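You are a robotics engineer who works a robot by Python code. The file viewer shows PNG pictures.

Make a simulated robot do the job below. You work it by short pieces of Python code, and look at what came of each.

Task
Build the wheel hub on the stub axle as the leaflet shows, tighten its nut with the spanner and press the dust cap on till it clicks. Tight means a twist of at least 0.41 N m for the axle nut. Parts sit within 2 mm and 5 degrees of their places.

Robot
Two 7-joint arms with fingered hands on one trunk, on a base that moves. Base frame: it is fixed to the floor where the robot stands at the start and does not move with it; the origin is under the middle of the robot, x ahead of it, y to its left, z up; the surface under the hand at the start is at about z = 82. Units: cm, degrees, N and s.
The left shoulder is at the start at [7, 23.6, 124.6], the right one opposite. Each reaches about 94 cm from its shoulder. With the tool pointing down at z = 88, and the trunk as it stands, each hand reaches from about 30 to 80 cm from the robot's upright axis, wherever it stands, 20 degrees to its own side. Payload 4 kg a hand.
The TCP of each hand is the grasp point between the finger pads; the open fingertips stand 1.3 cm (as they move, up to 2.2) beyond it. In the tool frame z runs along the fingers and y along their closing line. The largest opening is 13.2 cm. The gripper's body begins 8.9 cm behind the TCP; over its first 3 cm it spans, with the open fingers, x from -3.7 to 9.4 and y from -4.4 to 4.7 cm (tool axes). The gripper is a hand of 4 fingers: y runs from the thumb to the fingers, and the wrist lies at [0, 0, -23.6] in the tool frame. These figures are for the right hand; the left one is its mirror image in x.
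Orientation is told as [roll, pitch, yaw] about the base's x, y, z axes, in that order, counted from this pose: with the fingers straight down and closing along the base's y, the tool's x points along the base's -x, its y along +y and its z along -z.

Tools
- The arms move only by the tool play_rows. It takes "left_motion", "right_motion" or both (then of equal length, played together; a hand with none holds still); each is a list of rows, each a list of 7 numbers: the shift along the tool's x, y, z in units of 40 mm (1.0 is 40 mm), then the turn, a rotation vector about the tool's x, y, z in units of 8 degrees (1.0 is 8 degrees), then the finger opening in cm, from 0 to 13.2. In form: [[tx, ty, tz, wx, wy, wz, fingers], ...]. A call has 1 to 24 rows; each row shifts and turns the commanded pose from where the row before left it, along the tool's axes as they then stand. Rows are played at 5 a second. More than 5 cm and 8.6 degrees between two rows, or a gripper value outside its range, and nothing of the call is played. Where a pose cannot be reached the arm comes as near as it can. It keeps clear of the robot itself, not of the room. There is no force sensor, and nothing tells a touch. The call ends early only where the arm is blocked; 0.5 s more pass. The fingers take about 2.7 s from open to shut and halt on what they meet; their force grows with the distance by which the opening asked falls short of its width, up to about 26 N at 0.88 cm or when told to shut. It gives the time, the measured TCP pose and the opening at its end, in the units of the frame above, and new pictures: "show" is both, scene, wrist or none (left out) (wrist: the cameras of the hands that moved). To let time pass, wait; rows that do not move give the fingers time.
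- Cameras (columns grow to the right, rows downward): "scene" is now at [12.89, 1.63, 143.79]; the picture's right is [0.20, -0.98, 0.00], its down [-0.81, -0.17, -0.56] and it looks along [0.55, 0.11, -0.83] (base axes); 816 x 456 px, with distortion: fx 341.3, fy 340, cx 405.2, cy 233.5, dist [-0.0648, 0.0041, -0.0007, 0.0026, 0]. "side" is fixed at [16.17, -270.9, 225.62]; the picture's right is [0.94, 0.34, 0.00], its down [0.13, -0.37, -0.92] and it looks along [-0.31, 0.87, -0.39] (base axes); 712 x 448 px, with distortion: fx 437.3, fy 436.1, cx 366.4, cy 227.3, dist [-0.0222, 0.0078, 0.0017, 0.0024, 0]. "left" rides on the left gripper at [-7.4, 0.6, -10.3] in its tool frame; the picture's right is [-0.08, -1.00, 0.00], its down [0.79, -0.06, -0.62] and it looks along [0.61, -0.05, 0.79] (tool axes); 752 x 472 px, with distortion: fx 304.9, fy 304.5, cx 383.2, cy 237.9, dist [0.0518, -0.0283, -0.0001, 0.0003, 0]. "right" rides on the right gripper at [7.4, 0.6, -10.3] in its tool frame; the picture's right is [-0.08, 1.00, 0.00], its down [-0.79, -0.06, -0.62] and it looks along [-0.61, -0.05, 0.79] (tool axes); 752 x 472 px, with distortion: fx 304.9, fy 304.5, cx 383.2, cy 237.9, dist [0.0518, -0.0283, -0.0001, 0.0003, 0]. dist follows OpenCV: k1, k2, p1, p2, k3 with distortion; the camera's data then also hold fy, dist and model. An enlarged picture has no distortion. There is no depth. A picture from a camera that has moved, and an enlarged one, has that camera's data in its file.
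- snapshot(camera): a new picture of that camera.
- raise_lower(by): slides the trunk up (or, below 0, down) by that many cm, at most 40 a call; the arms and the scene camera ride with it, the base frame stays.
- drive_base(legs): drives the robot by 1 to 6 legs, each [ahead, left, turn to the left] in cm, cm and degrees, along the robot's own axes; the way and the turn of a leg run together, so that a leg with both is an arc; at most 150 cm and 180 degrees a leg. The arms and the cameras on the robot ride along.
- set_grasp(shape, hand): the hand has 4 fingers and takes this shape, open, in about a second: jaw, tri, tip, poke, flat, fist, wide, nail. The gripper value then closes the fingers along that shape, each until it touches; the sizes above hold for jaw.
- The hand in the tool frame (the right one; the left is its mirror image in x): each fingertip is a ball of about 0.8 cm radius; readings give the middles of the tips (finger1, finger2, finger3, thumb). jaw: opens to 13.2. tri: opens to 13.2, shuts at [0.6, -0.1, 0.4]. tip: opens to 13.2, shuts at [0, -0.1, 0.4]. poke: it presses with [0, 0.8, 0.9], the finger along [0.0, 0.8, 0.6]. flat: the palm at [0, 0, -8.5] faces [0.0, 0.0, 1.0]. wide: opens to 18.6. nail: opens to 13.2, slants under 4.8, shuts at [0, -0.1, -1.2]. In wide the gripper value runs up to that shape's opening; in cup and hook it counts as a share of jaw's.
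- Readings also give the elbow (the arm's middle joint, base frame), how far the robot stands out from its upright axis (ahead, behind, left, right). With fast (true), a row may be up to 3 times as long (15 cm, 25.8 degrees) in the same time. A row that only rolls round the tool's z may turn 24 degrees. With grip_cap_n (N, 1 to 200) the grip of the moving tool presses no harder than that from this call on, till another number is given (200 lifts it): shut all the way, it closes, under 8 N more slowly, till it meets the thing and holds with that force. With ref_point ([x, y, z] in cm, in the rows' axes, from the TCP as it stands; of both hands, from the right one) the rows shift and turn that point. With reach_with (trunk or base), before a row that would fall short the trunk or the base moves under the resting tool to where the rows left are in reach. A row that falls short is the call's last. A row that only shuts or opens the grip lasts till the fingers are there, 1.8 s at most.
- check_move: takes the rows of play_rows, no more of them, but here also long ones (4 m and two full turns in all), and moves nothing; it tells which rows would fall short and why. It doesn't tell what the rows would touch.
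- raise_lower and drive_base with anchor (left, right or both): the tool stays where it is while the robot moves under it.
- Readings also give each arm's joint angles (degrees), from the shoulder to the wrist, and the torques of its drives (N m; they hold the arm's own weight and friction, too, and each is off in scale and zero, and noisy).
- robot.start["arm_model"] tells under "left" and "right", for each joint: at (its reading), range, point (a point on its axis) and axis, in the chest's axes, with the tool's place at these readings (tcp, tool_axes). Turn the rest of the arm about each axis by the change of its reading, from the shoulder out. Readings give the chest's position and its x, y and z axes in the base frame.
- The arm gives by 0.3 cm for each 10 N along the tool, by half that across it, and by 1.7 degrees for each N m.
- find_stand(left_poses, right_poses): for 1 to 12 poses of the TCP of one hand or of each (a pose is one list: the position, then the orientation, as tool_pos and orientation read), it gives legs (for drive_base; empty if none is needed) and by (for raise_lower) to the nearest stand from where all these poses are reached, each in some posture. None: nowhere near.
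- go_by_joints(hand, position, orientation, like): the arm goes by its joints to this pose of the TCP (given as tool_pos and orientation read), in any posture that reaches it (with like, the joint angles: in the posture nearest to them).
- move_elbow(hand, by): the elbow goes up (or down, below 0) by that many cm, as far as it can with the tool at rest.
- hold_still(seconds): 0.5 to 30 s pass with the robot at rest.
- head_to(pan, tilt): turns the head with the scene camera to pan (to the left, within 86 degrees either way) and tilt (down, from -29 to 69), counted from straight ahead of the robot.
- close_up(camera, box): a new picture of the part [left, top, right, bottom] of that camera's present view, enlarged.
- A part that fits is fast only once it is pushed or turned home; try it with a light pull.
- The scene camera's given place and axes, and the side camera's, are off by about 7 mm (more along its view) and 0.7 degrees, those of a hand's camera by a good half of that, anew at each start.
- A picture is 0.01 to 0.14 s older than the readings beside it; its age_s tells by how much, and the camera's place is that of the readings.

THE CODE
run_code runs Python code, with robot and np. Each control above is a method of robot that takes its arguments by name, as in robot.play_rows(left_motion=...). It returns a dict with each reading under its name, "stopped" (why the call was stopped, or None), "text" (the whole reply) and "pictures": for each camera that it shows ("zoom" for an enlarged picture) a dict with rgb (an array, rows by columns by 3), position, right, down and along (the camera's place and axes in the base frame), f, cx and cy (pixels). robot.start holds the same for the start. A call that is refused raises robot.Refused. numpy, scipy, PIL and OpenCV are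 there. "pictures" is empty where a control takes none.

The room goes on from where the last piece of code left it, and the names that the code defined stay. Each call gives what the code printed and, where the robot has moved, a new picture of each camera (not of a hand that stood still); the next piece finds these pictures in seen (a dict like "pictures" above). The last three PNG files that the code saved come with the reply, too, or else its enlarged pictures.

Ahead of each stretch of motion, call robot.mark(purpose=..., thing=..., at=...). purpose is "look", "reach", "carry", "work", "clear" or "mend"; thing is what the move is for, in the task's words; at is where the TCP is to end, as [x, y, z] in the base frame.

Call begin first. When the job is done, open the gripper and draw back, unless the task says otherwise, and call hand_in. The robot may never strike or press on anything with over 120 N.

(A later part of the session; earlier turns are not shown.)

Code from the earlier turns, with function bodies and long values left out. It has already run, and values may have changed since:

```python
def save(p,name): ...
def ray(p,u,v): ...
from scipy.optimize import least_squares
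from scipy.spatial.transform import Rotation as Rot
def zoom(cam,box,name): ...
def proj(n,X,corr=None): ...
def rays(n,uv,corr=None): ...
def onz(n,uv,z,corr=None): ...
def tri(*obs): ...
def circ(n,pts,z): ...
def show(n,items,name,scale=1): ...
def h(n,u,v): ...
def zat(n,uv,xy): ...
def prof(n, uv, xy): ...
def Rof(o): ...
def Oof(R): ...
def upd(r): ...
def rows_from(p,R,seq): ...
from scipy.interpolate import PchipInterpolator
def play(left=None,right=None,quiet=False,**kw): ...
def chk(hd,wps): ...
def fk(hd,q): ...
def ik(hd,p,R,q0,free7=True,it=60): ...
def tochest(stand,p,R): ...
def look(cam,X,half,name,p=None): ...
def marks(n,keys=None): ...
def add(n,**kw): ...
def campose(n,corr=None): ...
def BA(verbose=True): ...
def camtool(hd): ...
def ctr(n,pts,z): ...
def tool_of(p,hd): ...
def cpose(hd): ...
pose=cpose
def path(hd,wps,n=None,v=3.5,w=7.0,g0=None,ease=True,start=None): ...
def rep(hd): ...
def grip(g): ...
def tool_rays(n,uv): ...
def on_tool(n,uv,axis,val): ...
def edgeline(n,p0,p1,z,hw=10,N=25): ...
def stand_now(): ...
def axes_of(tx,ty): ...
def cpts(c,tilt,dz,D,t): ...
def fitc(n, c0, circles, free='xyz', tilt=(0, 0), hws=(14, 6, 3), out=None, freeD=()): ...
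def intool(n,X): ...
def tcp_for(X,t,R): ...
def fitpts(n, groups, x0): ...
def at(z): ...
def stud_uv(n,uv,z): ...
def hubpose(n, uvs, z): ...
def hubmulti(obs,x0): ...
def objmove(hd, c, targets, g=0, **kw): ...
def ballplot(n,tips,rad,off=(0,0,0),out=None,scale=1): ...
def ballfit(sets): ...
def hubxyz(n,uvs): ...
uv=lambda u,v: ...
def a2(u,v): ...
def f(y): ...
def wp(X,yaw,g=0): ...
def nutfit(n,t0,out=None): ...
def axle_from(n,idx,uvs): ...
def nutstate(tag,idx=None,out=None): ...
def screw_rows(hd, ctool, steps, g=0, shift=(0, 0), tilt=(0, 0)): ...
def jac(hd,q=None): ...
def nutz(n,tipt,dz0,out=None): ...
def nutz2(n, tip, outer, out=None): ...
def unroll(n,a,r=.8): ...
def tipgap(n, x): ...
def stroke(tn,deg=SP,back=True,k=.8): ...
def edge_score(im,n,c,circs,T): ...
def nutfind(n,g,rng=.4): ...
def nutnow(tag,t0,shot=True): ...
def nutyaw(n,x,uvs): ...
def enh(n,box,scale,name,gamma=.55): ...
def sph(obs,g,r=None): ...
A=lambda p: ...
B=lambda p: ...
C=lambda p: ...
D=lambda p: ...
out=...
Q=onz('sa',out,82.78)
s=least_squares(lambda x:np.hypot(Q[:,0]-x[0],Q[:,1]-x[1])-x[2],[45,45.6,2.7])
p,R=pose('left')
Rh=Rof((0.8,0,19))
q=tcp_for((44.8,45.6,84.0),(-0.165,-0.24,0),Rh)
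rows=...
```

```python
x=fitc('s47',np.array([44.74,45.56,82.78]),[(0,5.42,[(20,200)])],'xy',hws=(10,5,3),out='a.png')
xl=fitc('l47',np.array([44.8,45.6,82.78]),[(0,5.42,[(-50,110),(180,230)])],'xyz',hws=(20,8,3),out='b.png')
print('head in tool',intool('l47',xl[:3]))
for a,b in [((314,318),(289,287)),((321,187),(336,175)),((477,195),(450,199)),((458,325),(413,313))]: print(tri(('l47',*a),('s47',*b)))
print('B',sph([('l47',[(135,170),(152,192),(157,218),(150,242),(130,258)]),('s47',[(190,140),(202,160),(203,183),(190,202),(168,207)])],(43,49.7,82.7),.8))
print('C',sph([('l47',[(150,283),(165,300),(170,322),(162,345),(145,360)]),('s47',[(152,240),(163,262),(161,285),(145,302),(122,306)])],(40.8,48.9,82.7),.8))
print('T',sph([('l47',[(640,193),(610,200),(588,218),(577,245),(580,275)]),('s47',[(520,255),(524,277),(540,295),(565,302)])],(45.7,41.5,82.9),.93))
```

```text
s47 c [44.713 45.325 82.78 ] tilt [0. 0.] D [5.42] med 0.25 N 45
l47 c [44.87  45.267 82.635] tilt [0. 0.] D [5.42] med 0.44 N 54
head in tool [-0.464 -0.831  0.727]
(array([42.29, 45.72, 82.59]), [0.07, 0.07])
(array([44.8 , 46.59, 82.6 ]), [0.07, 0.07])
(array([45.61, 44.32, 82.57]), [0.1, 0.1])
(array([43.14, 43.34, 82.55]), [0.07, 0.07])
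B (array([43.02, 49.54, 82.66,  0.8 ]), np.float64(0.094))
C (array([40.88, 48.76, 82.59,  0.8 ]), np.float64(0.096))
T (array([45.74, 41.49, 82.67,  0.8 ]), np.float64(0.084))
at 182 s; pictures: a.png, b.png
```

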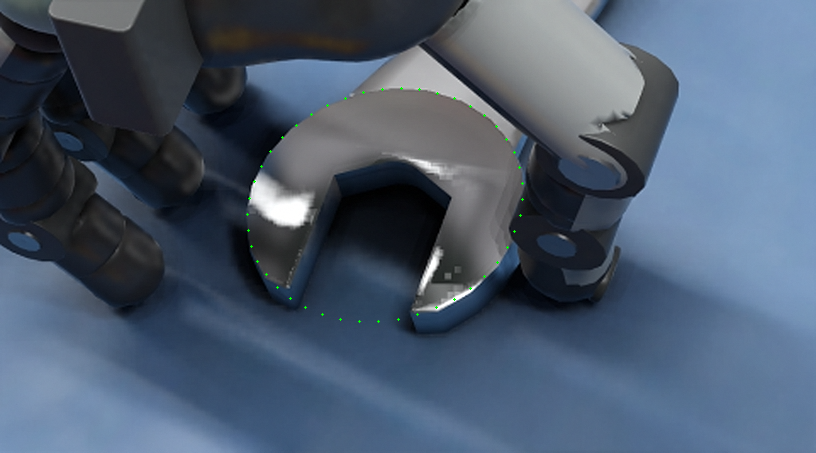

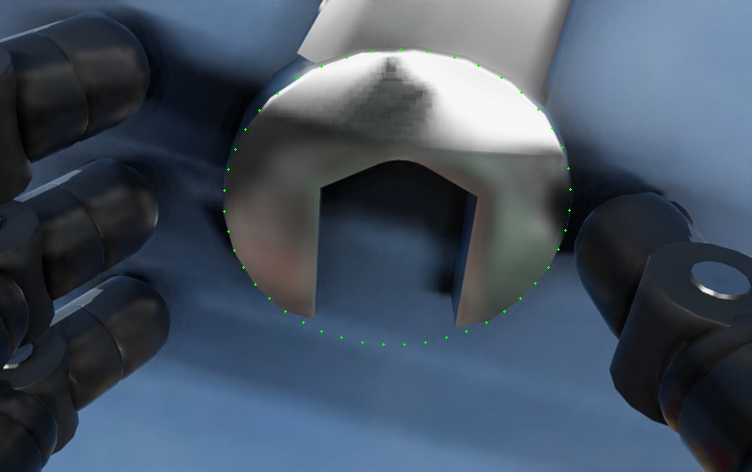

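```python
p,R=pose('left')
robot.mark(purpose='reach',thing='spanner',at=[float(v) for v in p+R@np.array([-.3,-.55,0])])
rows=[[-0.3/4,-0.55/4,0,0,0,0,5.9]]+grip(0)+grip(0)*2
play(left=rows,grip_cap_n=10)
zoom('left',[255,130,525,300],'l48')
look('scene',[44.8,45.4,82.7],4.5,'s48')
```

```text
t 184.0 chest [9.45, 7.49, 124.69] rows 4
left cam-pose [44.57 45.59 83.5 ] [ 0.72  0.36 19.07] | read [44.52, 45.41, 83.63] [0.7, 0.2, 18.9] gap 4.34 
  tips [[-2.38, 1.99, 0.45], [0.03, 3.15, 0.55], [2.35, 2.27, 0.5], [0.02, -3.66, 0.31]] 
  q [101.3, 41.1, -124.4, 111.6, -62.6, -1.8, -114.3] tq [16.97, -2.01, 8.54, -0.65, 0.25, 0.0, -0.1]
at 184 s; pictures: scene, left, side, l48.png, s48.png
```

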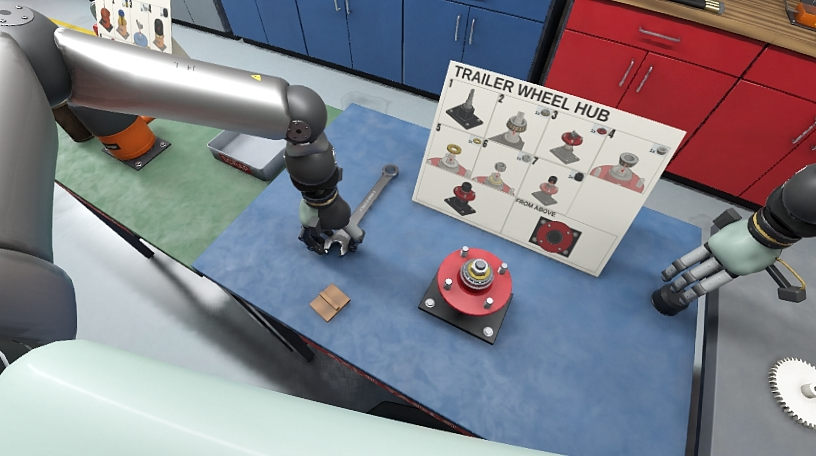

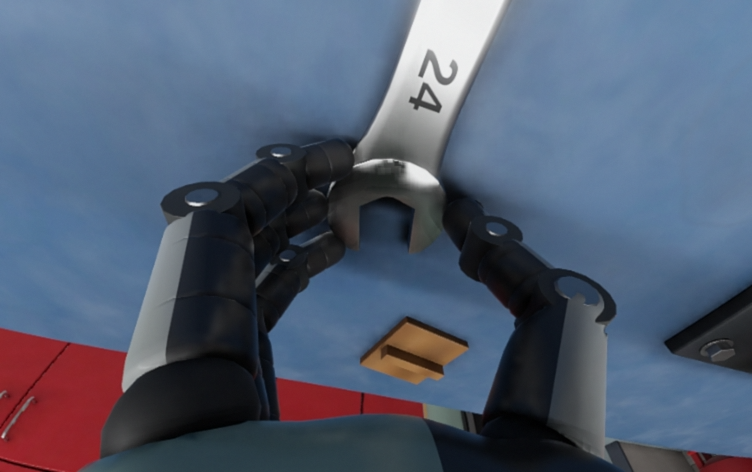

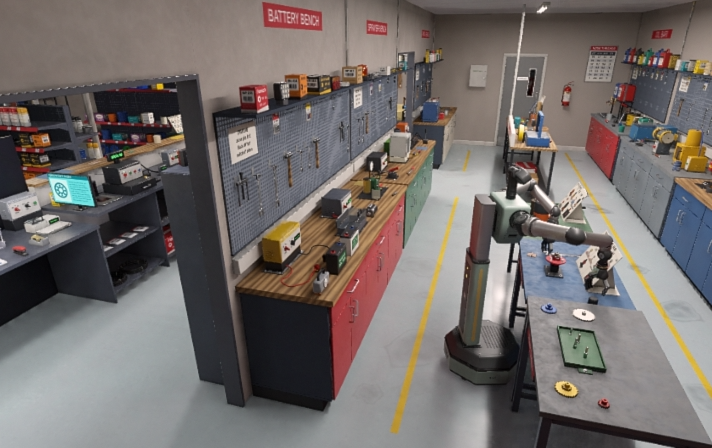

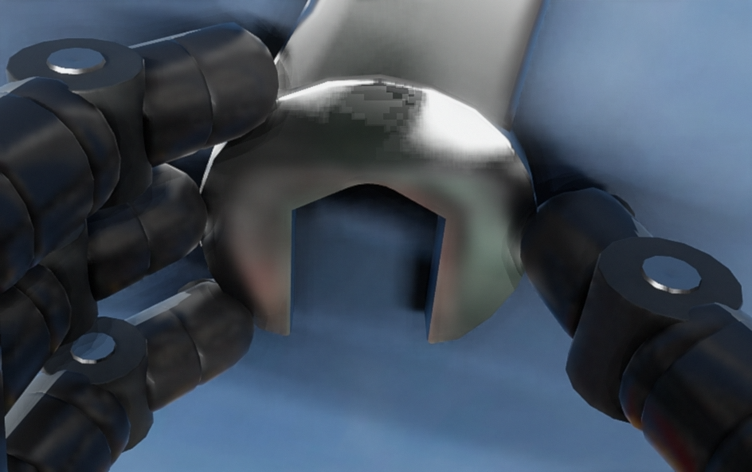

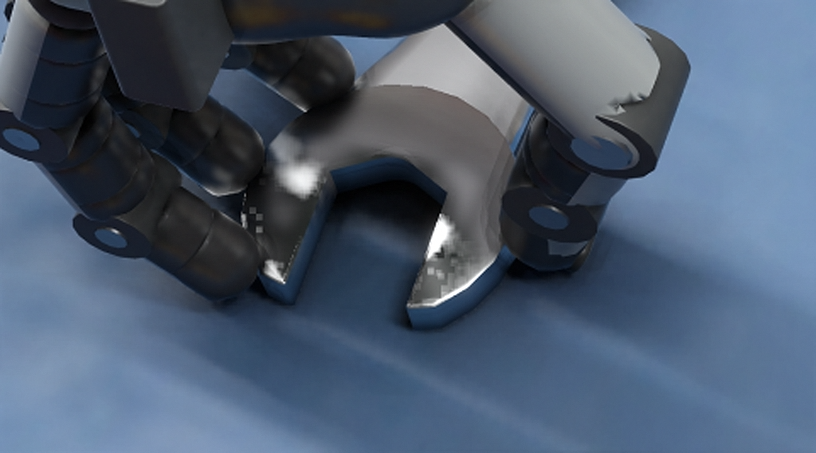

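```python
xl=fitc('l48',np.array([44.87,45.27,82.7]),[(0,5.42,[(20,120),(-60,-25)])],'xyz',hws=(20,8,3),out='b.png')
print('head in tool',intool('l48',xl[:3]))
for a,b in [((289,335),(283,283)),((293,210),(329,171)),((446,218),(446,194)),((431,343),(407,307))]: print(tri(('l48',*a),('s48',*b)))
enh('l48',(120,0,680,420),1.8,'a.png');enh('s48',(150,30,650,350),2,'b.png')
```

```text
l48 c [44.676 45.207 82.693] tilt [0. 0.] D [5.42] med 0.3 N 31
head in tool [ 0.02  -0.41   0.802]
(array([42.19, 45.64, 82.73]), [0.03, 0.03])
(array([44.68, 46.51, 82.76]), [0.02, 0.02])
(array([45.52, 44.23, 82.73]), [0.02, 0.02])
(array([43.06, 43.26, 82.74]), [0.02, 0.02])
at 184 s; pictures: a.png, b.png
```

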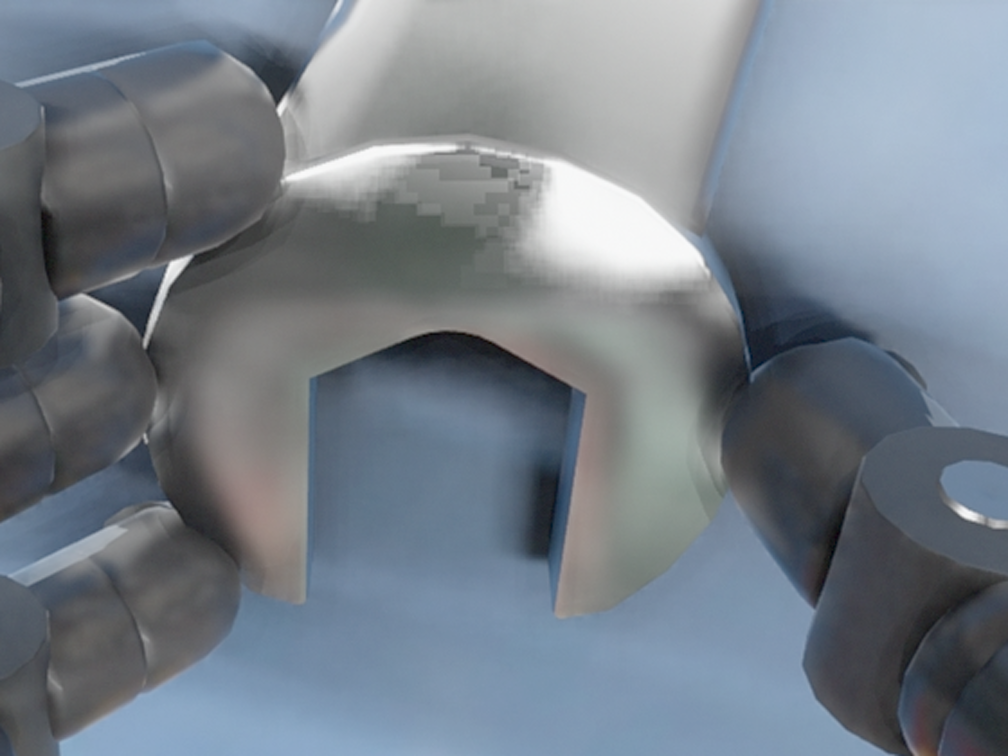

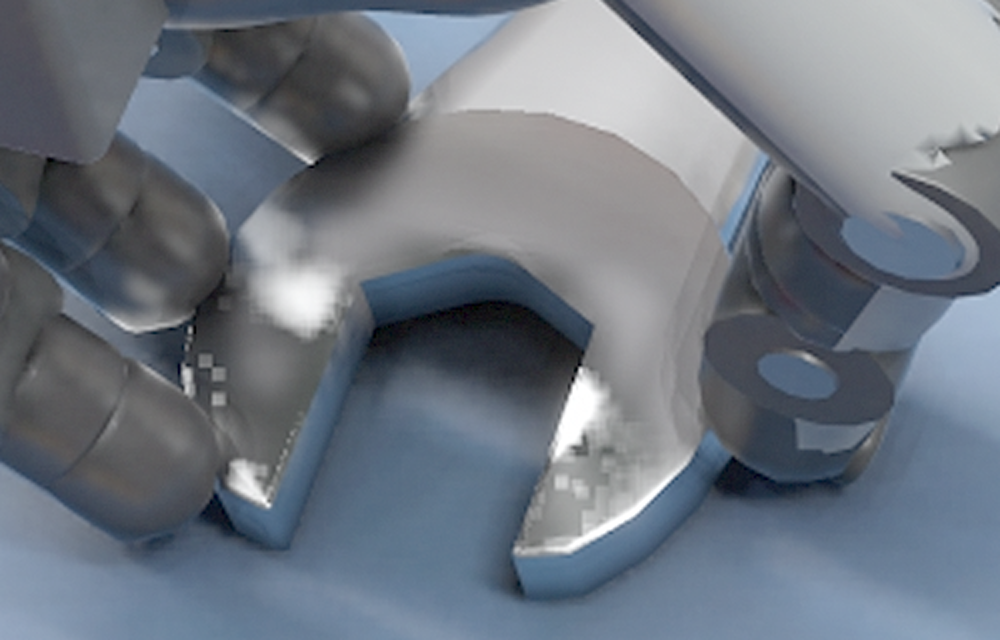

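```python
p,R=pose('left')
RING=np.array([68.4,47.4,82.0]);ay=np.array([-np.sin(np.radians(5)),np.cos(np.radians(5)),0])
seq=[]
for a in (0.6,1.6,2.9,4.3):
    Q=Rot.from_rotvec(np.radians(a)*ay).as_matrix();seq.append((RING+Q@(p-RING),Q@R,0))
robot.mark(purpose='mend',thing='spanner',at=[float(v) for v in seq[-1][0]])
play(left=rows_from(p,R,seq))
zoom('left',[255,130,525,300],'l49')
look('scene',[44.8,45.4,83.7],4.5,'s49')
```

```text
t 185.3 chest [9.47, 7.48, 124.69] rows 4
left cam-pose [45.   45.59 85.29] [ 2.03  4.23 19.23] | read [44.82, 45.52, 85.4] [2.1, 4.2, 19.2] gap 2.69 
  tips [[-2.3, 1.37, 0.44], [0.05, 2.27, 0.5], [2.28, 1.57, 0.48], [-0.01, -2.62, 0.21]] 
  q [103.0, 38.6, -123.3, 108.7, -66.7, 4.8, -114.5] tq [18.18, -1.73, 8.81, -0.67, -0.23, 0.09, -0.08]
at 186 s; pictures: scene, left, side, l49.png, s49.png
```

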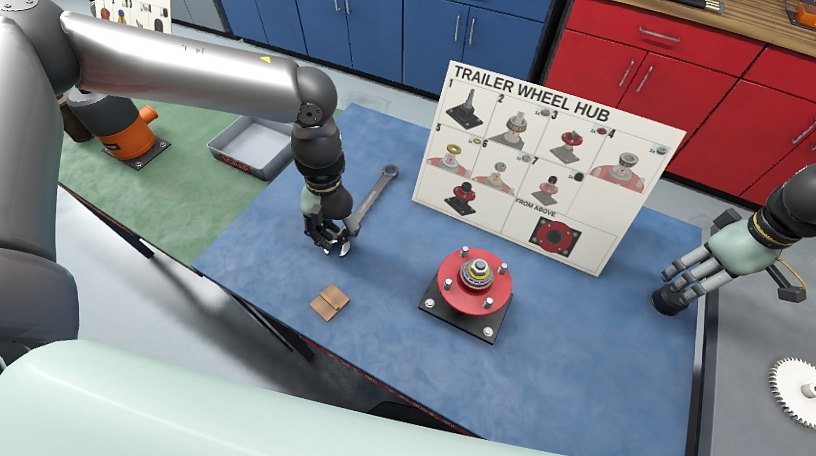

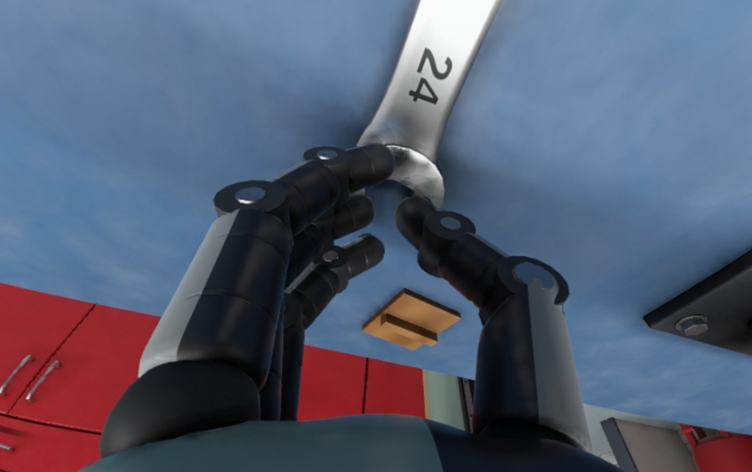

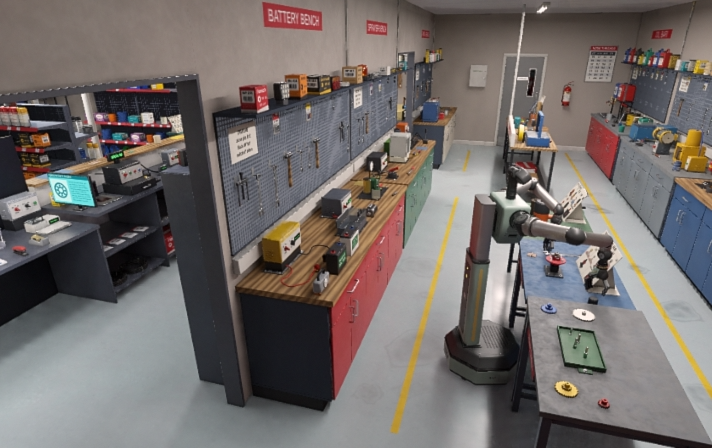

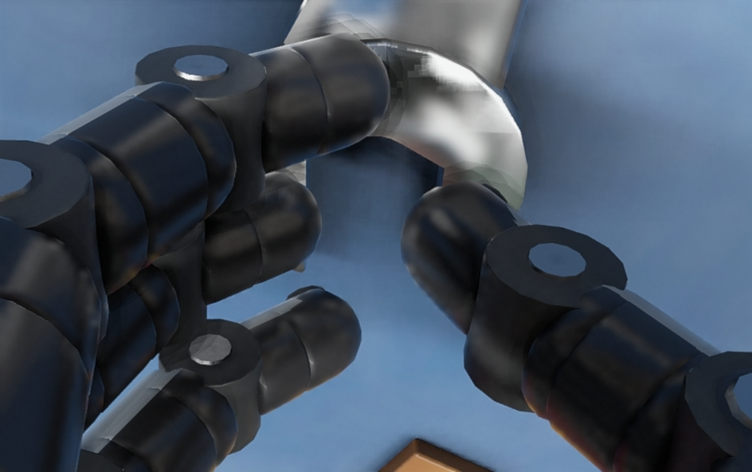

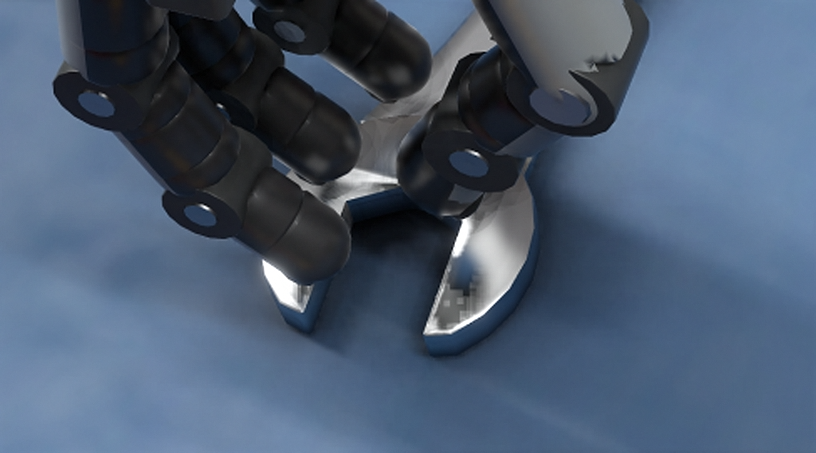

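```python
print('tips now',onz('s49',[(302,312),(425,334)],82.75).round(2),'before',onz('s48',[(283,283),(407,307)],82.75).round(2))
x=fitc('s49',np.array([44.7,45.25,82.75]),[(0,5.42,[(-65,15),(190,215)])],'xy',hws=(10,5,3),out='a.png')
look('scene',[68.4,47.4,83],3.5,'sb2');xr=fitc('sb2',np.array([68.5,47.4,83.25]),[(0,3.75,[(0,180)])],'xy',hws=(14,6,3),out='b.png',freeD=(0,))
rep('left')
chk('left',[((44.6,45.5,83.4),(0.8,0,19),6),((36,48.5,83.4),(0.8,0,14),6),((23.3,49.3,83.4),(0.8,0,12),6),((23.3,49.3,82.7),(0.8,0,12),6),((33.2,38.4,85),(0,3,40),6),((43,43,83.5),(0,3,25),6)]);
```

```text
tips now [[42.22 45.45 82.75]
 [43.13 43.08 82.75]] before [[42.18 45.66 82.75]
 [43.05 43.27 82.75]]
s49 c [44.727 45.045 82.75 ] tilt [0. 0.] D [5.42] med 0.28 N 28
sb2 c [68.448 47.408 83.25 ] tilt [0. 0.] D [3.942] med 0.24 N 45
left cam-pose [44.99 45.59 85.27] [ 2.02  4.24 19.21] | read [44.82, 45.52, 85.4] [2.1, 4.2, 19.2] gap 2.69 
  tips [[-2.3, 1.37, 0.44], [0.05, 2.27, 0.5], [2.28, 1.57, 0.48], [-0.01, -2.62, 0.21]] 
  q [103.0, 38.6, -123.3, 108.7, -66.7, 4.8, -114.5] tq [18.18, -1.73, 8.81, -0.67, -0.23, 0.09, -0.08]
every row is in reach
left fingertips at the last pose, as now bent (base frame): [[44.7, 44.1, 82.9], [42.4, 43.6, 83.1], [40.5, 42.1, 83.2], [43.4, 41.4, 83.3]]
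at 186 s; pictures: scene, side, a.png, sb2.png, b.png
```

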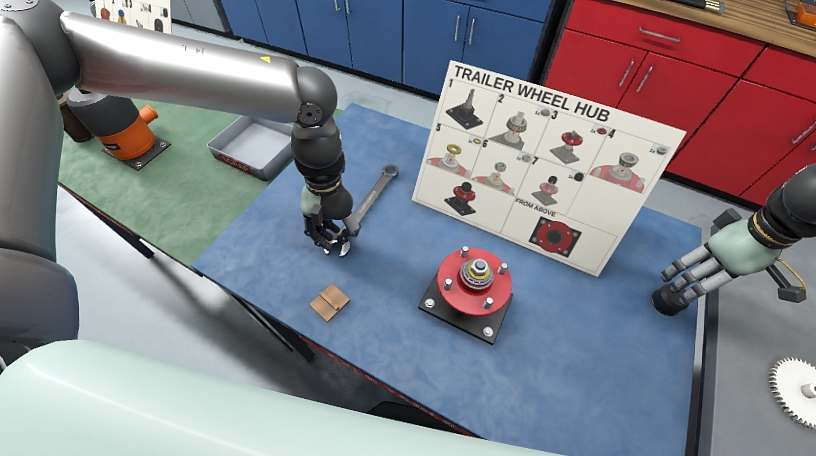

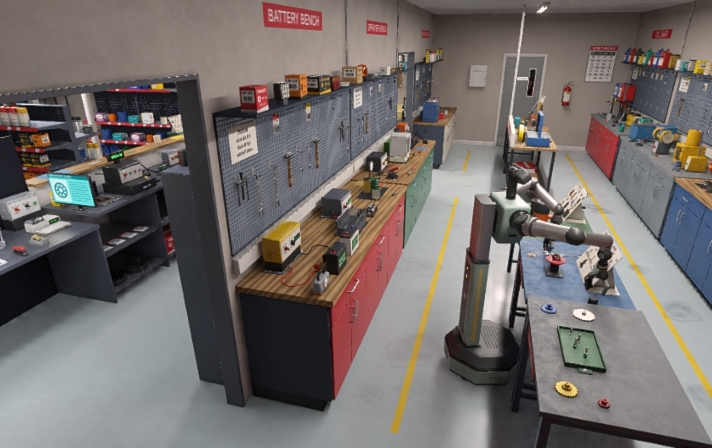

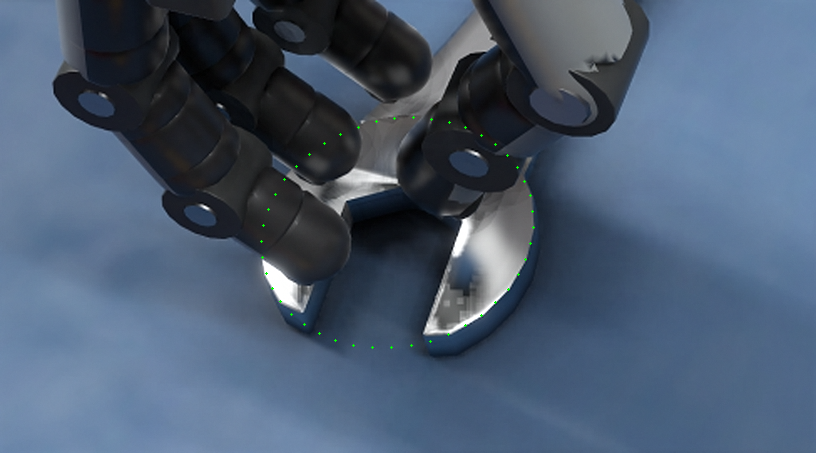

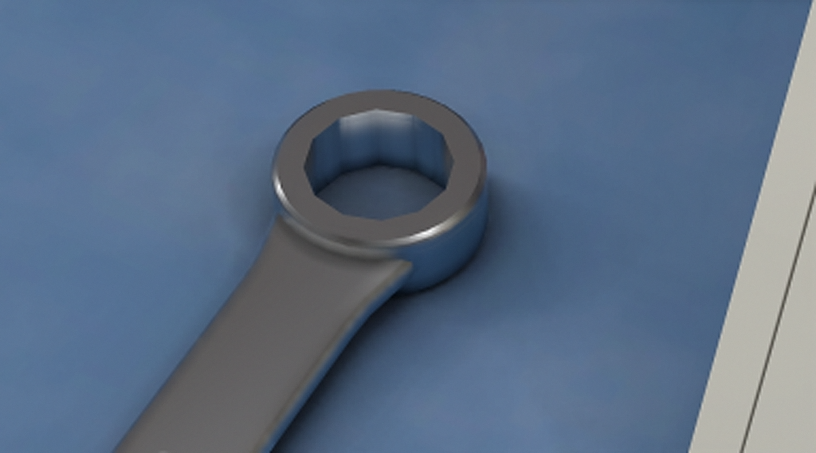

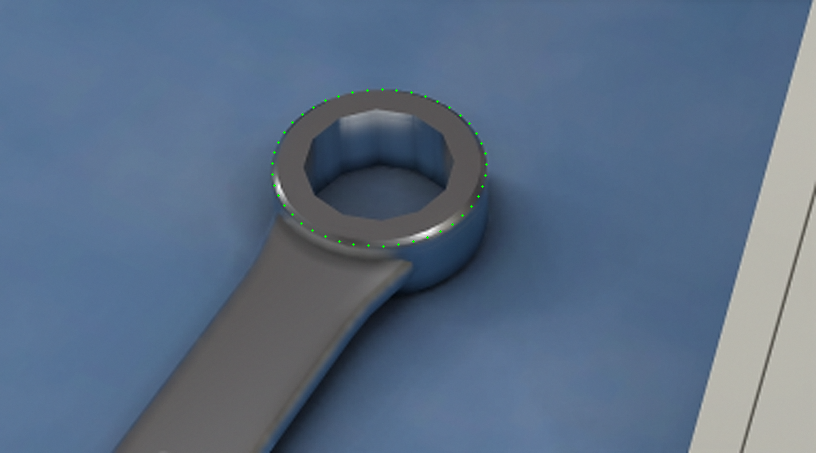

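```python
p,R=pose('left')
Rh=Rof((0.4,0,17));q=tcp_for((44.73,45.07,83.5),(0.05,-0.3,0),Rh);print(q)
robot.mark(purpose='mend',thing='spanner',at=[float(v) for v in q])
rows=path('left',[((q[0],q[1],85.0),(1,2,18),5.0),((q[0],q[1],84.6),(0.4,0,17),6.3),(q,(0.4,0,17),6.3)],start=(p,R),g0=2.0,v=0.45)
play(left=rows,grip_cap_n=4)
zoom('left',[255,130,525,300],'l50')
xl=fitc('l50',np.array([44.75,45.05,82.7]),[(0,5.42,[(-50,110),(180,230)])],'xyz',hws=(20,8,3),out='b.png')
print('head in tool',intool('l50',xl[:3]))
```

```text
[44.69010586 45.37150302 83.50209438]
t 188.6 chest [9.44, 7.48, 124.68] rows 9
left cam-pose [44.56 45.28 83.68] [ 0.43  0.2  16.84] | read [44.4, 45.18, 83.63] [0.4, 0.1, 16.9] gap 6.61 
  tips [[-2.32, 3.8, 0.53], [0.06, 3.99, 0.53], [2.32, 4.02, 0.42], [-0.03, -4.37, 0.3]] 
  q [101.2, 41.5, -124.0, 112.3, -62.7, -2.1, -116.2] tq [17.28, -1.95, 8.13, -0.11, 0.0, -0.05, -0.05]
l50 c [44.864 44.944 82.782] tilt [0. 0.] D [5.42] med 0.39 N 55
head in tool [-0.199 -0.421  0.896]
at 189 s; pictures: scene, left, side, l50.png, b.png
```

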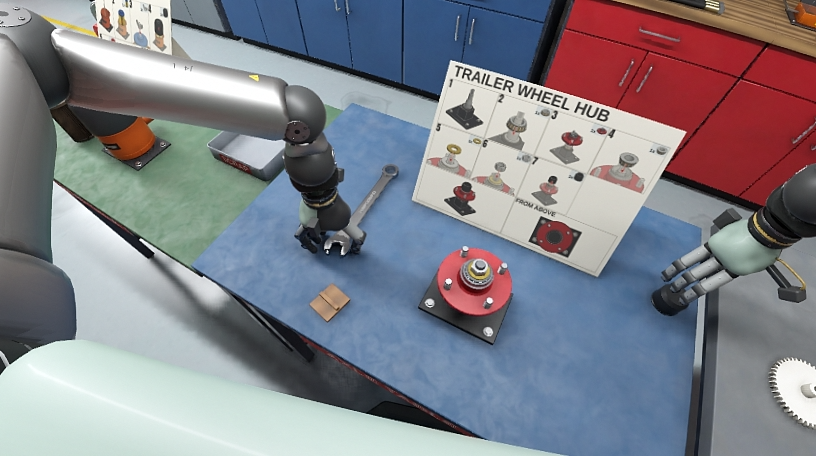

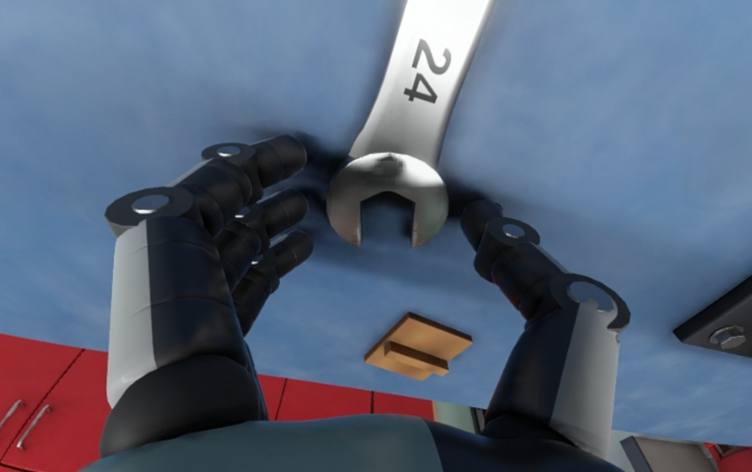

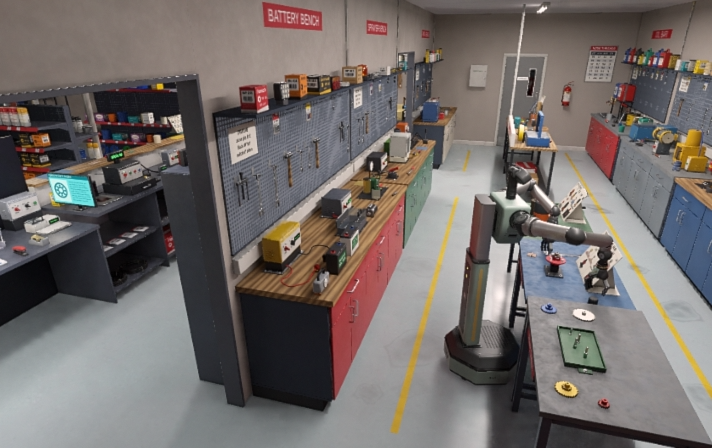

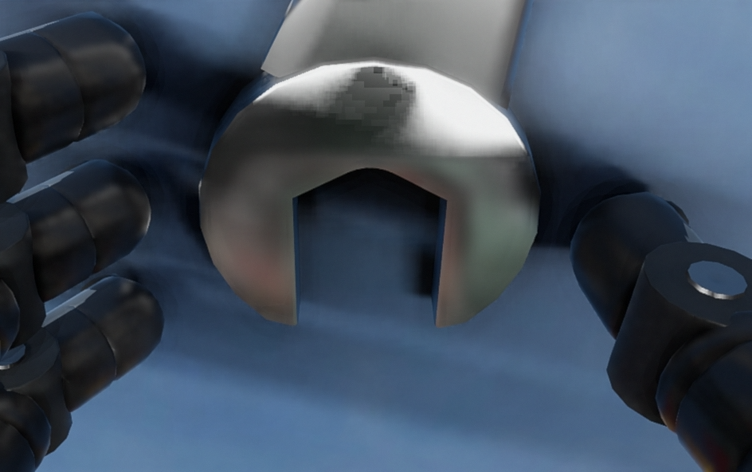

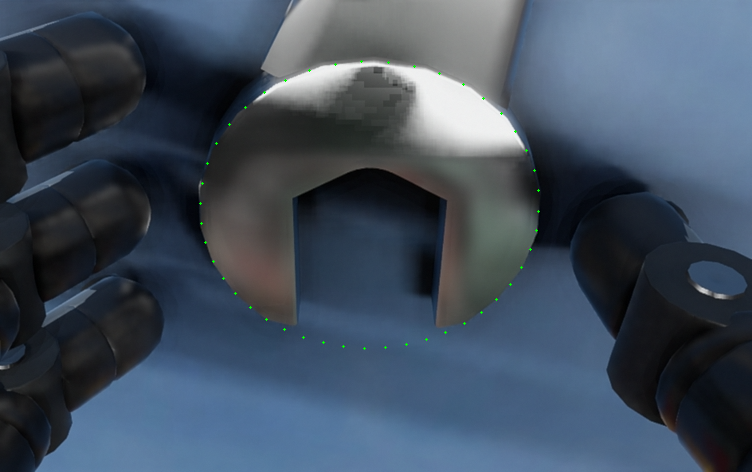

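```python
rows=[[-0.25/4,-0.1/4,0.12/4,0,0,0,5.8]]+grip(0)+grip(0)
play(left=rows,grip_cap_n=4)
zoom('left',[255,130,525,300],'l51')
xl=fitc('l51',np.array([44.75,45.05,82.7]),[(0,5.42,[(20,120),(-60,-25)])],'xyz',hws=(20,8,3))
print('head in tool',intool('l51',xl[:3]))
```

```text
t 191.0 chest [9.45, 7.49, 124.69] rows 3
left cam-pose [44.87 45.22 83.41] [ 0.56  0.23 16.82] | read [44.67, 45.04, 83.61] [0.5, 0.1, 17.0] gap 4.52 
  tips [[-2.31, 2.19, 0.6], [-0.05, 3.24, 0.56], [2.3, 2.61, 0.47], [0.02, -3.62, 0.32]] 
  q [101.0, 40.9, -123.9, 111.6, -62.6, -1.9, -116.2] tq [17.23, -2.17, 8.81, -0.09, 0.32, 0.04, -0.07]
l51 c [44.852 44.875 82.589] tilt [0. 0.] D [5.42] med 0.43 N 31
head in tool [ 0.116 -0.33   0.822]
at 191 s; pictures: scene, left, side, l51.png
```

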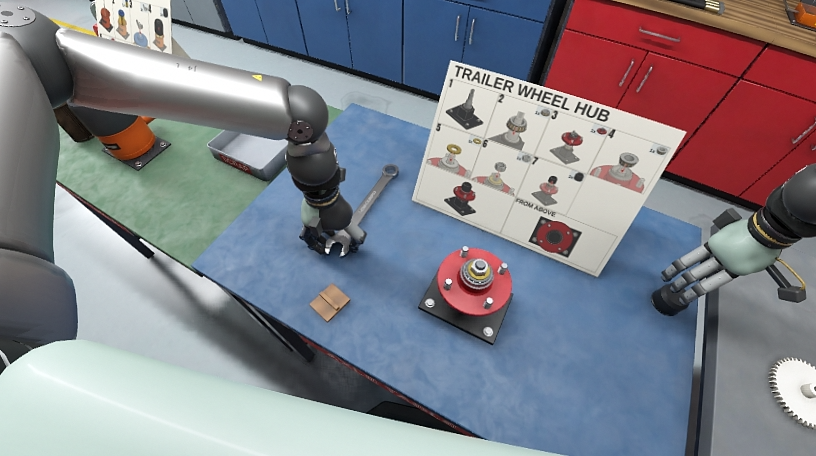

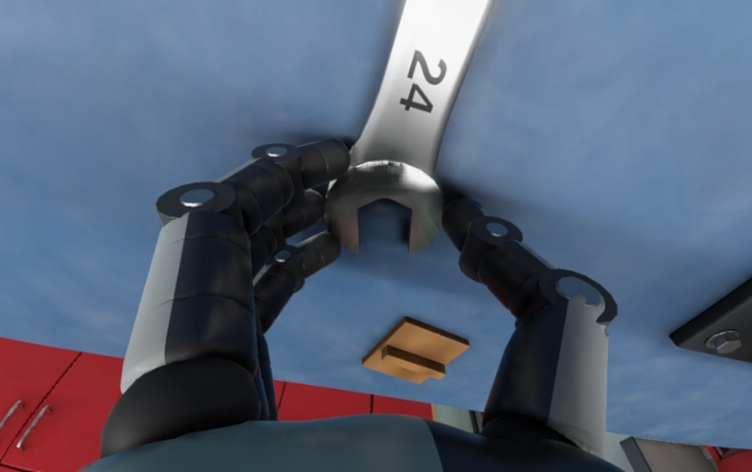

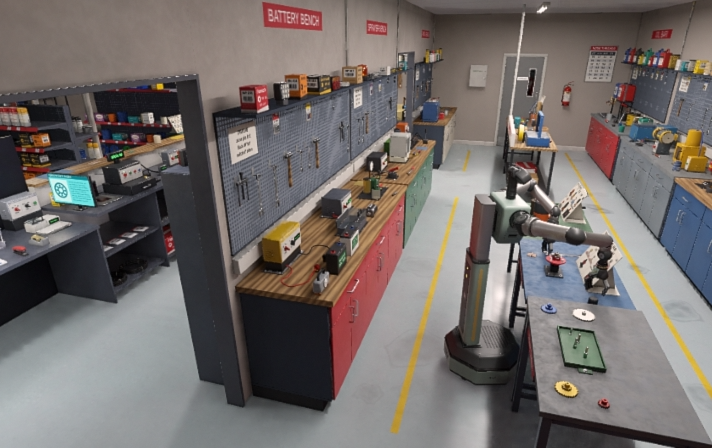

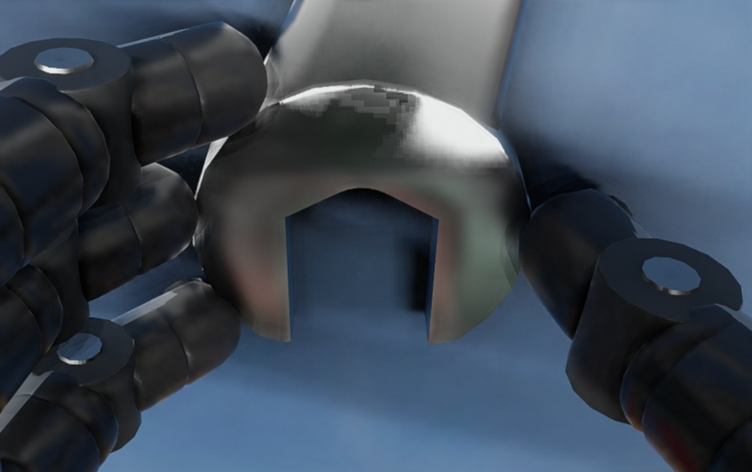

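```python
p,R=pose('left');o=Oof(R)
H0=np.array([44.75,45.0]);Rg=np.array([68.45,47.41]);Ls=np.linalg.norm(Rg-H0);psi0=np.degrees(np.arctan2(*(Rg-H0)[::-1]))
K=np.array([H0,[39,47.2],[33,48.3],[23.4,48.8]]);s=np.r_[0,np.cumsum(np.linalg.norm(np.diff(K,axis=0),axis=1))];F=PchipInterpolator(s,K)
wt=np.array([.3,.6,.9]+[1]*10+[.8,.5,.25]);ss=np.cumsum(wt)/wt.sum()*s[-1]
seq=[];last=0;rg=Rg.copy();c=np.r_[H0,p[2]]
for v in ss:
    for u in np.linspace(last,v,20):
        h=F(u);rg=h+(rg-h)/np.linalg.norm(rg-h)*Ls
    last=v;psi=np.degrees(np.arctan2(*(rg-h)[::-1]));Q=Rot.from_euler('z',psi-psi0,degrees=True).as_matrix()
    seq.append((np.r_[h,p[2]]+Q@(p-c),Q@R,0))
print(rg,psi,seq[-1][0])
robot.mark(purpose='mend',thing='spanner',at=[float(v) for v in seq[-1][0]])
play(left=rows_from(p,R,seq))
zoom('left',[255,130,525,300],'l52')
look('scene',[26,48.8,82.7],7,'s52')
```

```text
[47.19956407 47.7613229 ] -2.498956417270205 [23.55376926 48.99758493 83.41413023]
t 194.6 chest [9.19, 7.46, 124.17] rows 16
left cam-pose [23.61 48.98 83.33] [0.19 0.3  8.34] | read [23.38, 48.92, 83.41] [0.1, 0.3, 8.2] gap 4.53 
  tips [[-2.3, 2.17, 0.52], [-0.05, 3.24, 0.56], [2.29, 2.43, 0.5], [-0.03, -3.73, 0.26]] 
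  q [101.0, 79.6, -126.9, 141.1, -71.6, -18.8, -134.7] tq [6.82, -1.87, 5.78, 2.43, -0.41, 0.1, -0.1]
at 195 s; pictures: scene, left, side, l52.png, s52.png
```

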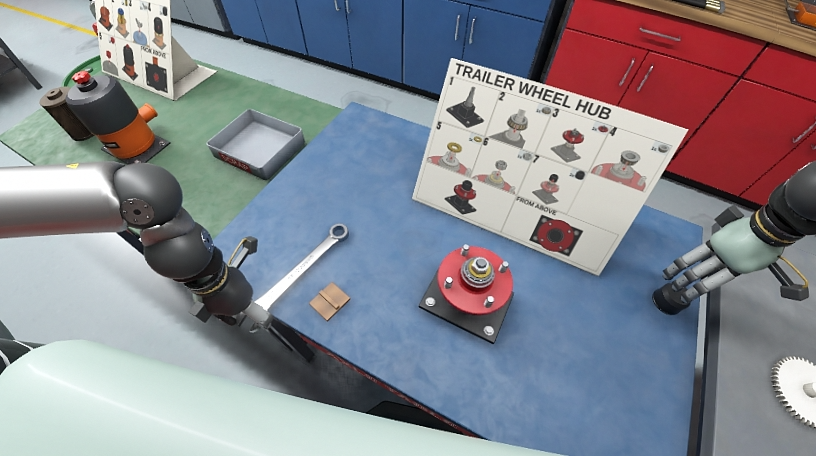

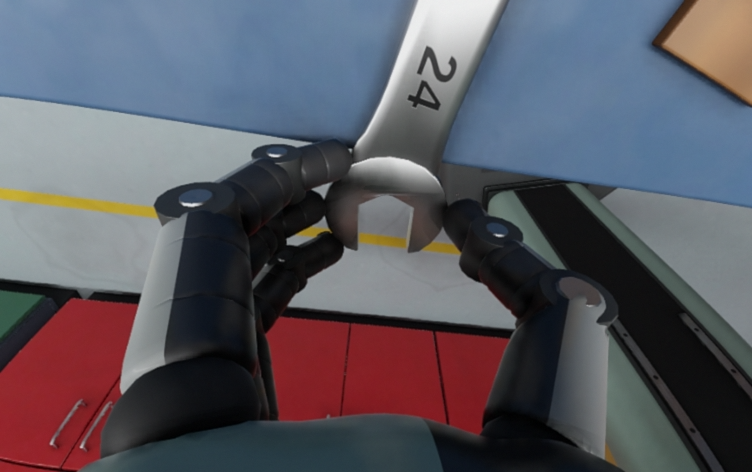

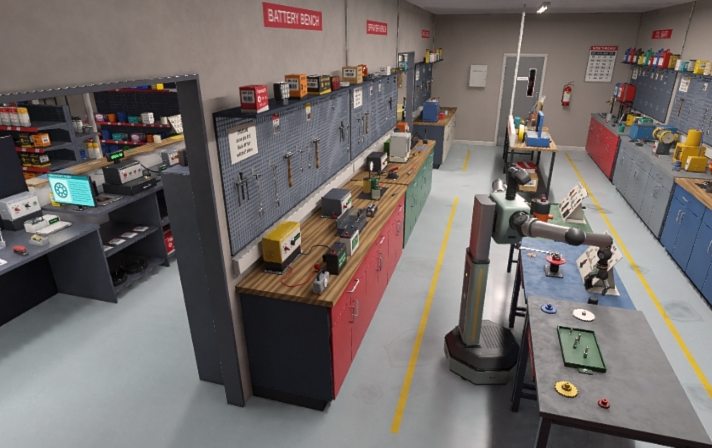

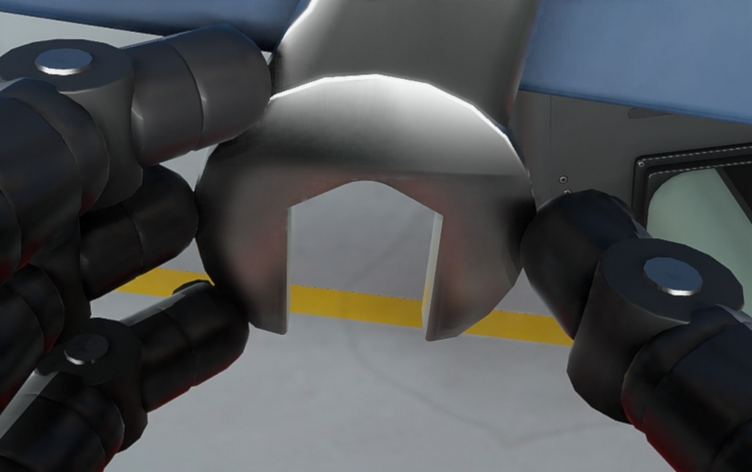

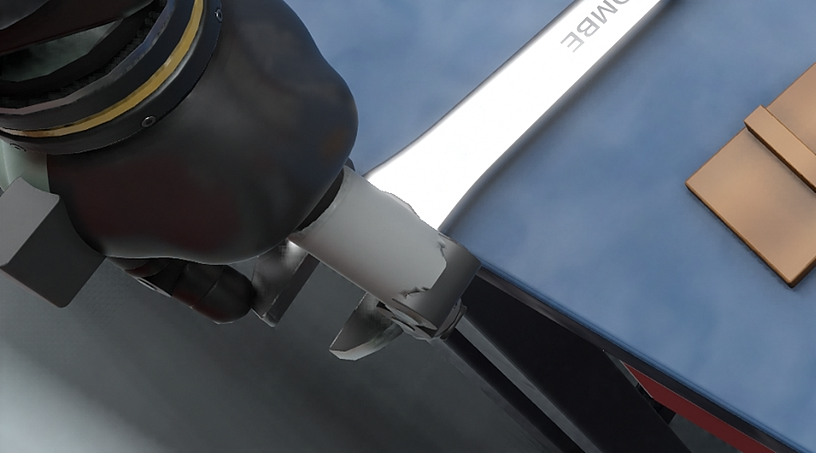

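```python
xl=fitc('l52',np.array([23.5,48.65,82.5]),[(0,5.42,[(20,120),(-60,-25)])],'xyz',hws=(20,8,3),out='a.png')
print('head in tool',intool('l52',xl[:3]))
E=onz('l52',[(20,14),(268,52),(522,92),(750,122)],81.8);print(E.round(2));print([intool('l52',e) for e in E])
print(onz('s52',[(482,264),(600,340),(780,450)],81.9).round(2))
look('scene',[47,48,83],3.5,'sb3');xr=fitc('sb3',np.array([47.2,47.76,83.15]),[(0,3.94,[(0,180)])],'xy',hws=(40,14,6,3),out='b.png')
look('scene',[34.3,38.5,82.5],4,'sG2')
```

```text
l52 c [23.712 48.633 82.557] tilt [0. 0.] D [5.42] med 0.3 N 31
head in tool [-0.051 -0.358  0.768]
[[25.82 54.2  81.8 ]
 [26.05 50.64 81.8 ]
 [26.29 46.76 81.8 ]
 [26.6  43.12 81.8 ]]
[array([-2.944,  4.845,  1.527]), array([-2.658,  1.282,  1.517]), array([-2.329, -2.59 ,  1.506]), array([-2.115, -6.24 ,  1.495])]
[[26.26 45.47 81.9 ]
 [26.44 40.56 81.9 ]
 [26.84 33.58 81.9 ]]
sb3 c [46.853 46.892 83.15 ] tilt [0. 0.] D [3.94] med 1.59 N 20
at 195 s; pictures: sb3.png, b.png, sG2.png
```

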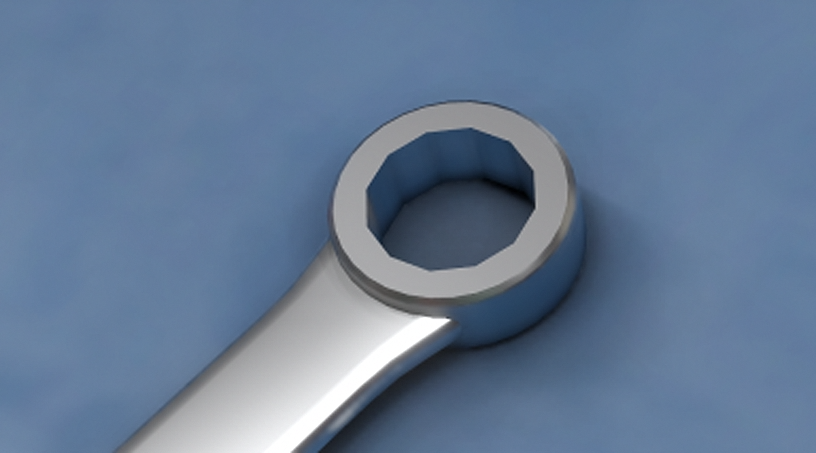

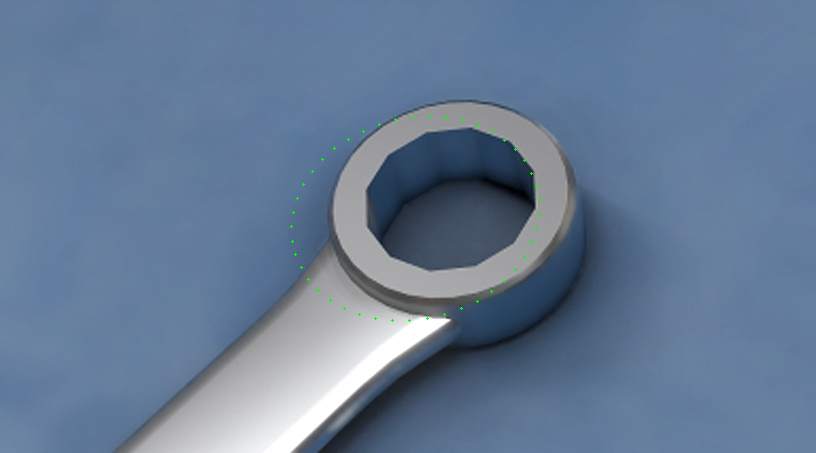

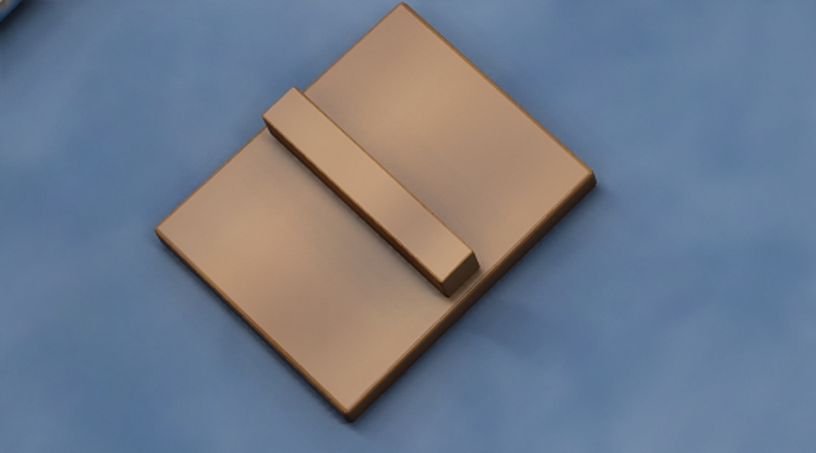

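```python
p,R=pose('left');o=Oof(R)
p1=p+R@np.array([.9,0,0]);R2=Rof((1.7,0,o[2]));p2=p1+R@np.array([.1,-.08,.6])
robot.mark(purpose='reach',thing='spanner',at=[float(v) for v in p2])
rows=rows_from(p,R,[((p+p1)/2,R,0),(p1,R,0),(p1,R,5.7),((p1+p2)/2,R2,5.7),(p2,R2,5.7)])
play(left=rows)
zoom('left',[255,130,525,300],'l53')
xl=fitc('l53',np.array([22.8,48.5,82.55]),[(0,5.42,[(-50,110),(180,230)])],'xyz',hws=(20,8,3),out='a.png')
print('head in tool',intool('l53',xl[:3]))
```

```text
t 196.7 chest [9.18, 7.46, 124.17] rows 5
left cam-pose [22.64 48.66 82.7 ] [ 1.5  -0.13  8.82] | read [22.55, 48.57, 82.87] [1.5, -0.2, 8.8] gap 5.75 
  tips [[-2.33, 3.66, 0.5], [-0.05, 3.48, 0.54], [2.26, 3.53, 0.5], [0.02, -3.94, 0.29]] 
  q [99.3, 79.5, -127.7, 142.5, -71.3, -22.4, -133.1] tq [7.54, -2.4, 6.58, 2.47, 0.04, -0.14, -0.16]
l53 c [22.854 48.484 82.446] tilt [0. 0.] D [5.42] med 0.46 N 53
head in tool [-0.187 -0.216  0.251]
at 197 s; pictures: scene, left, side, l53.png, a.png
```

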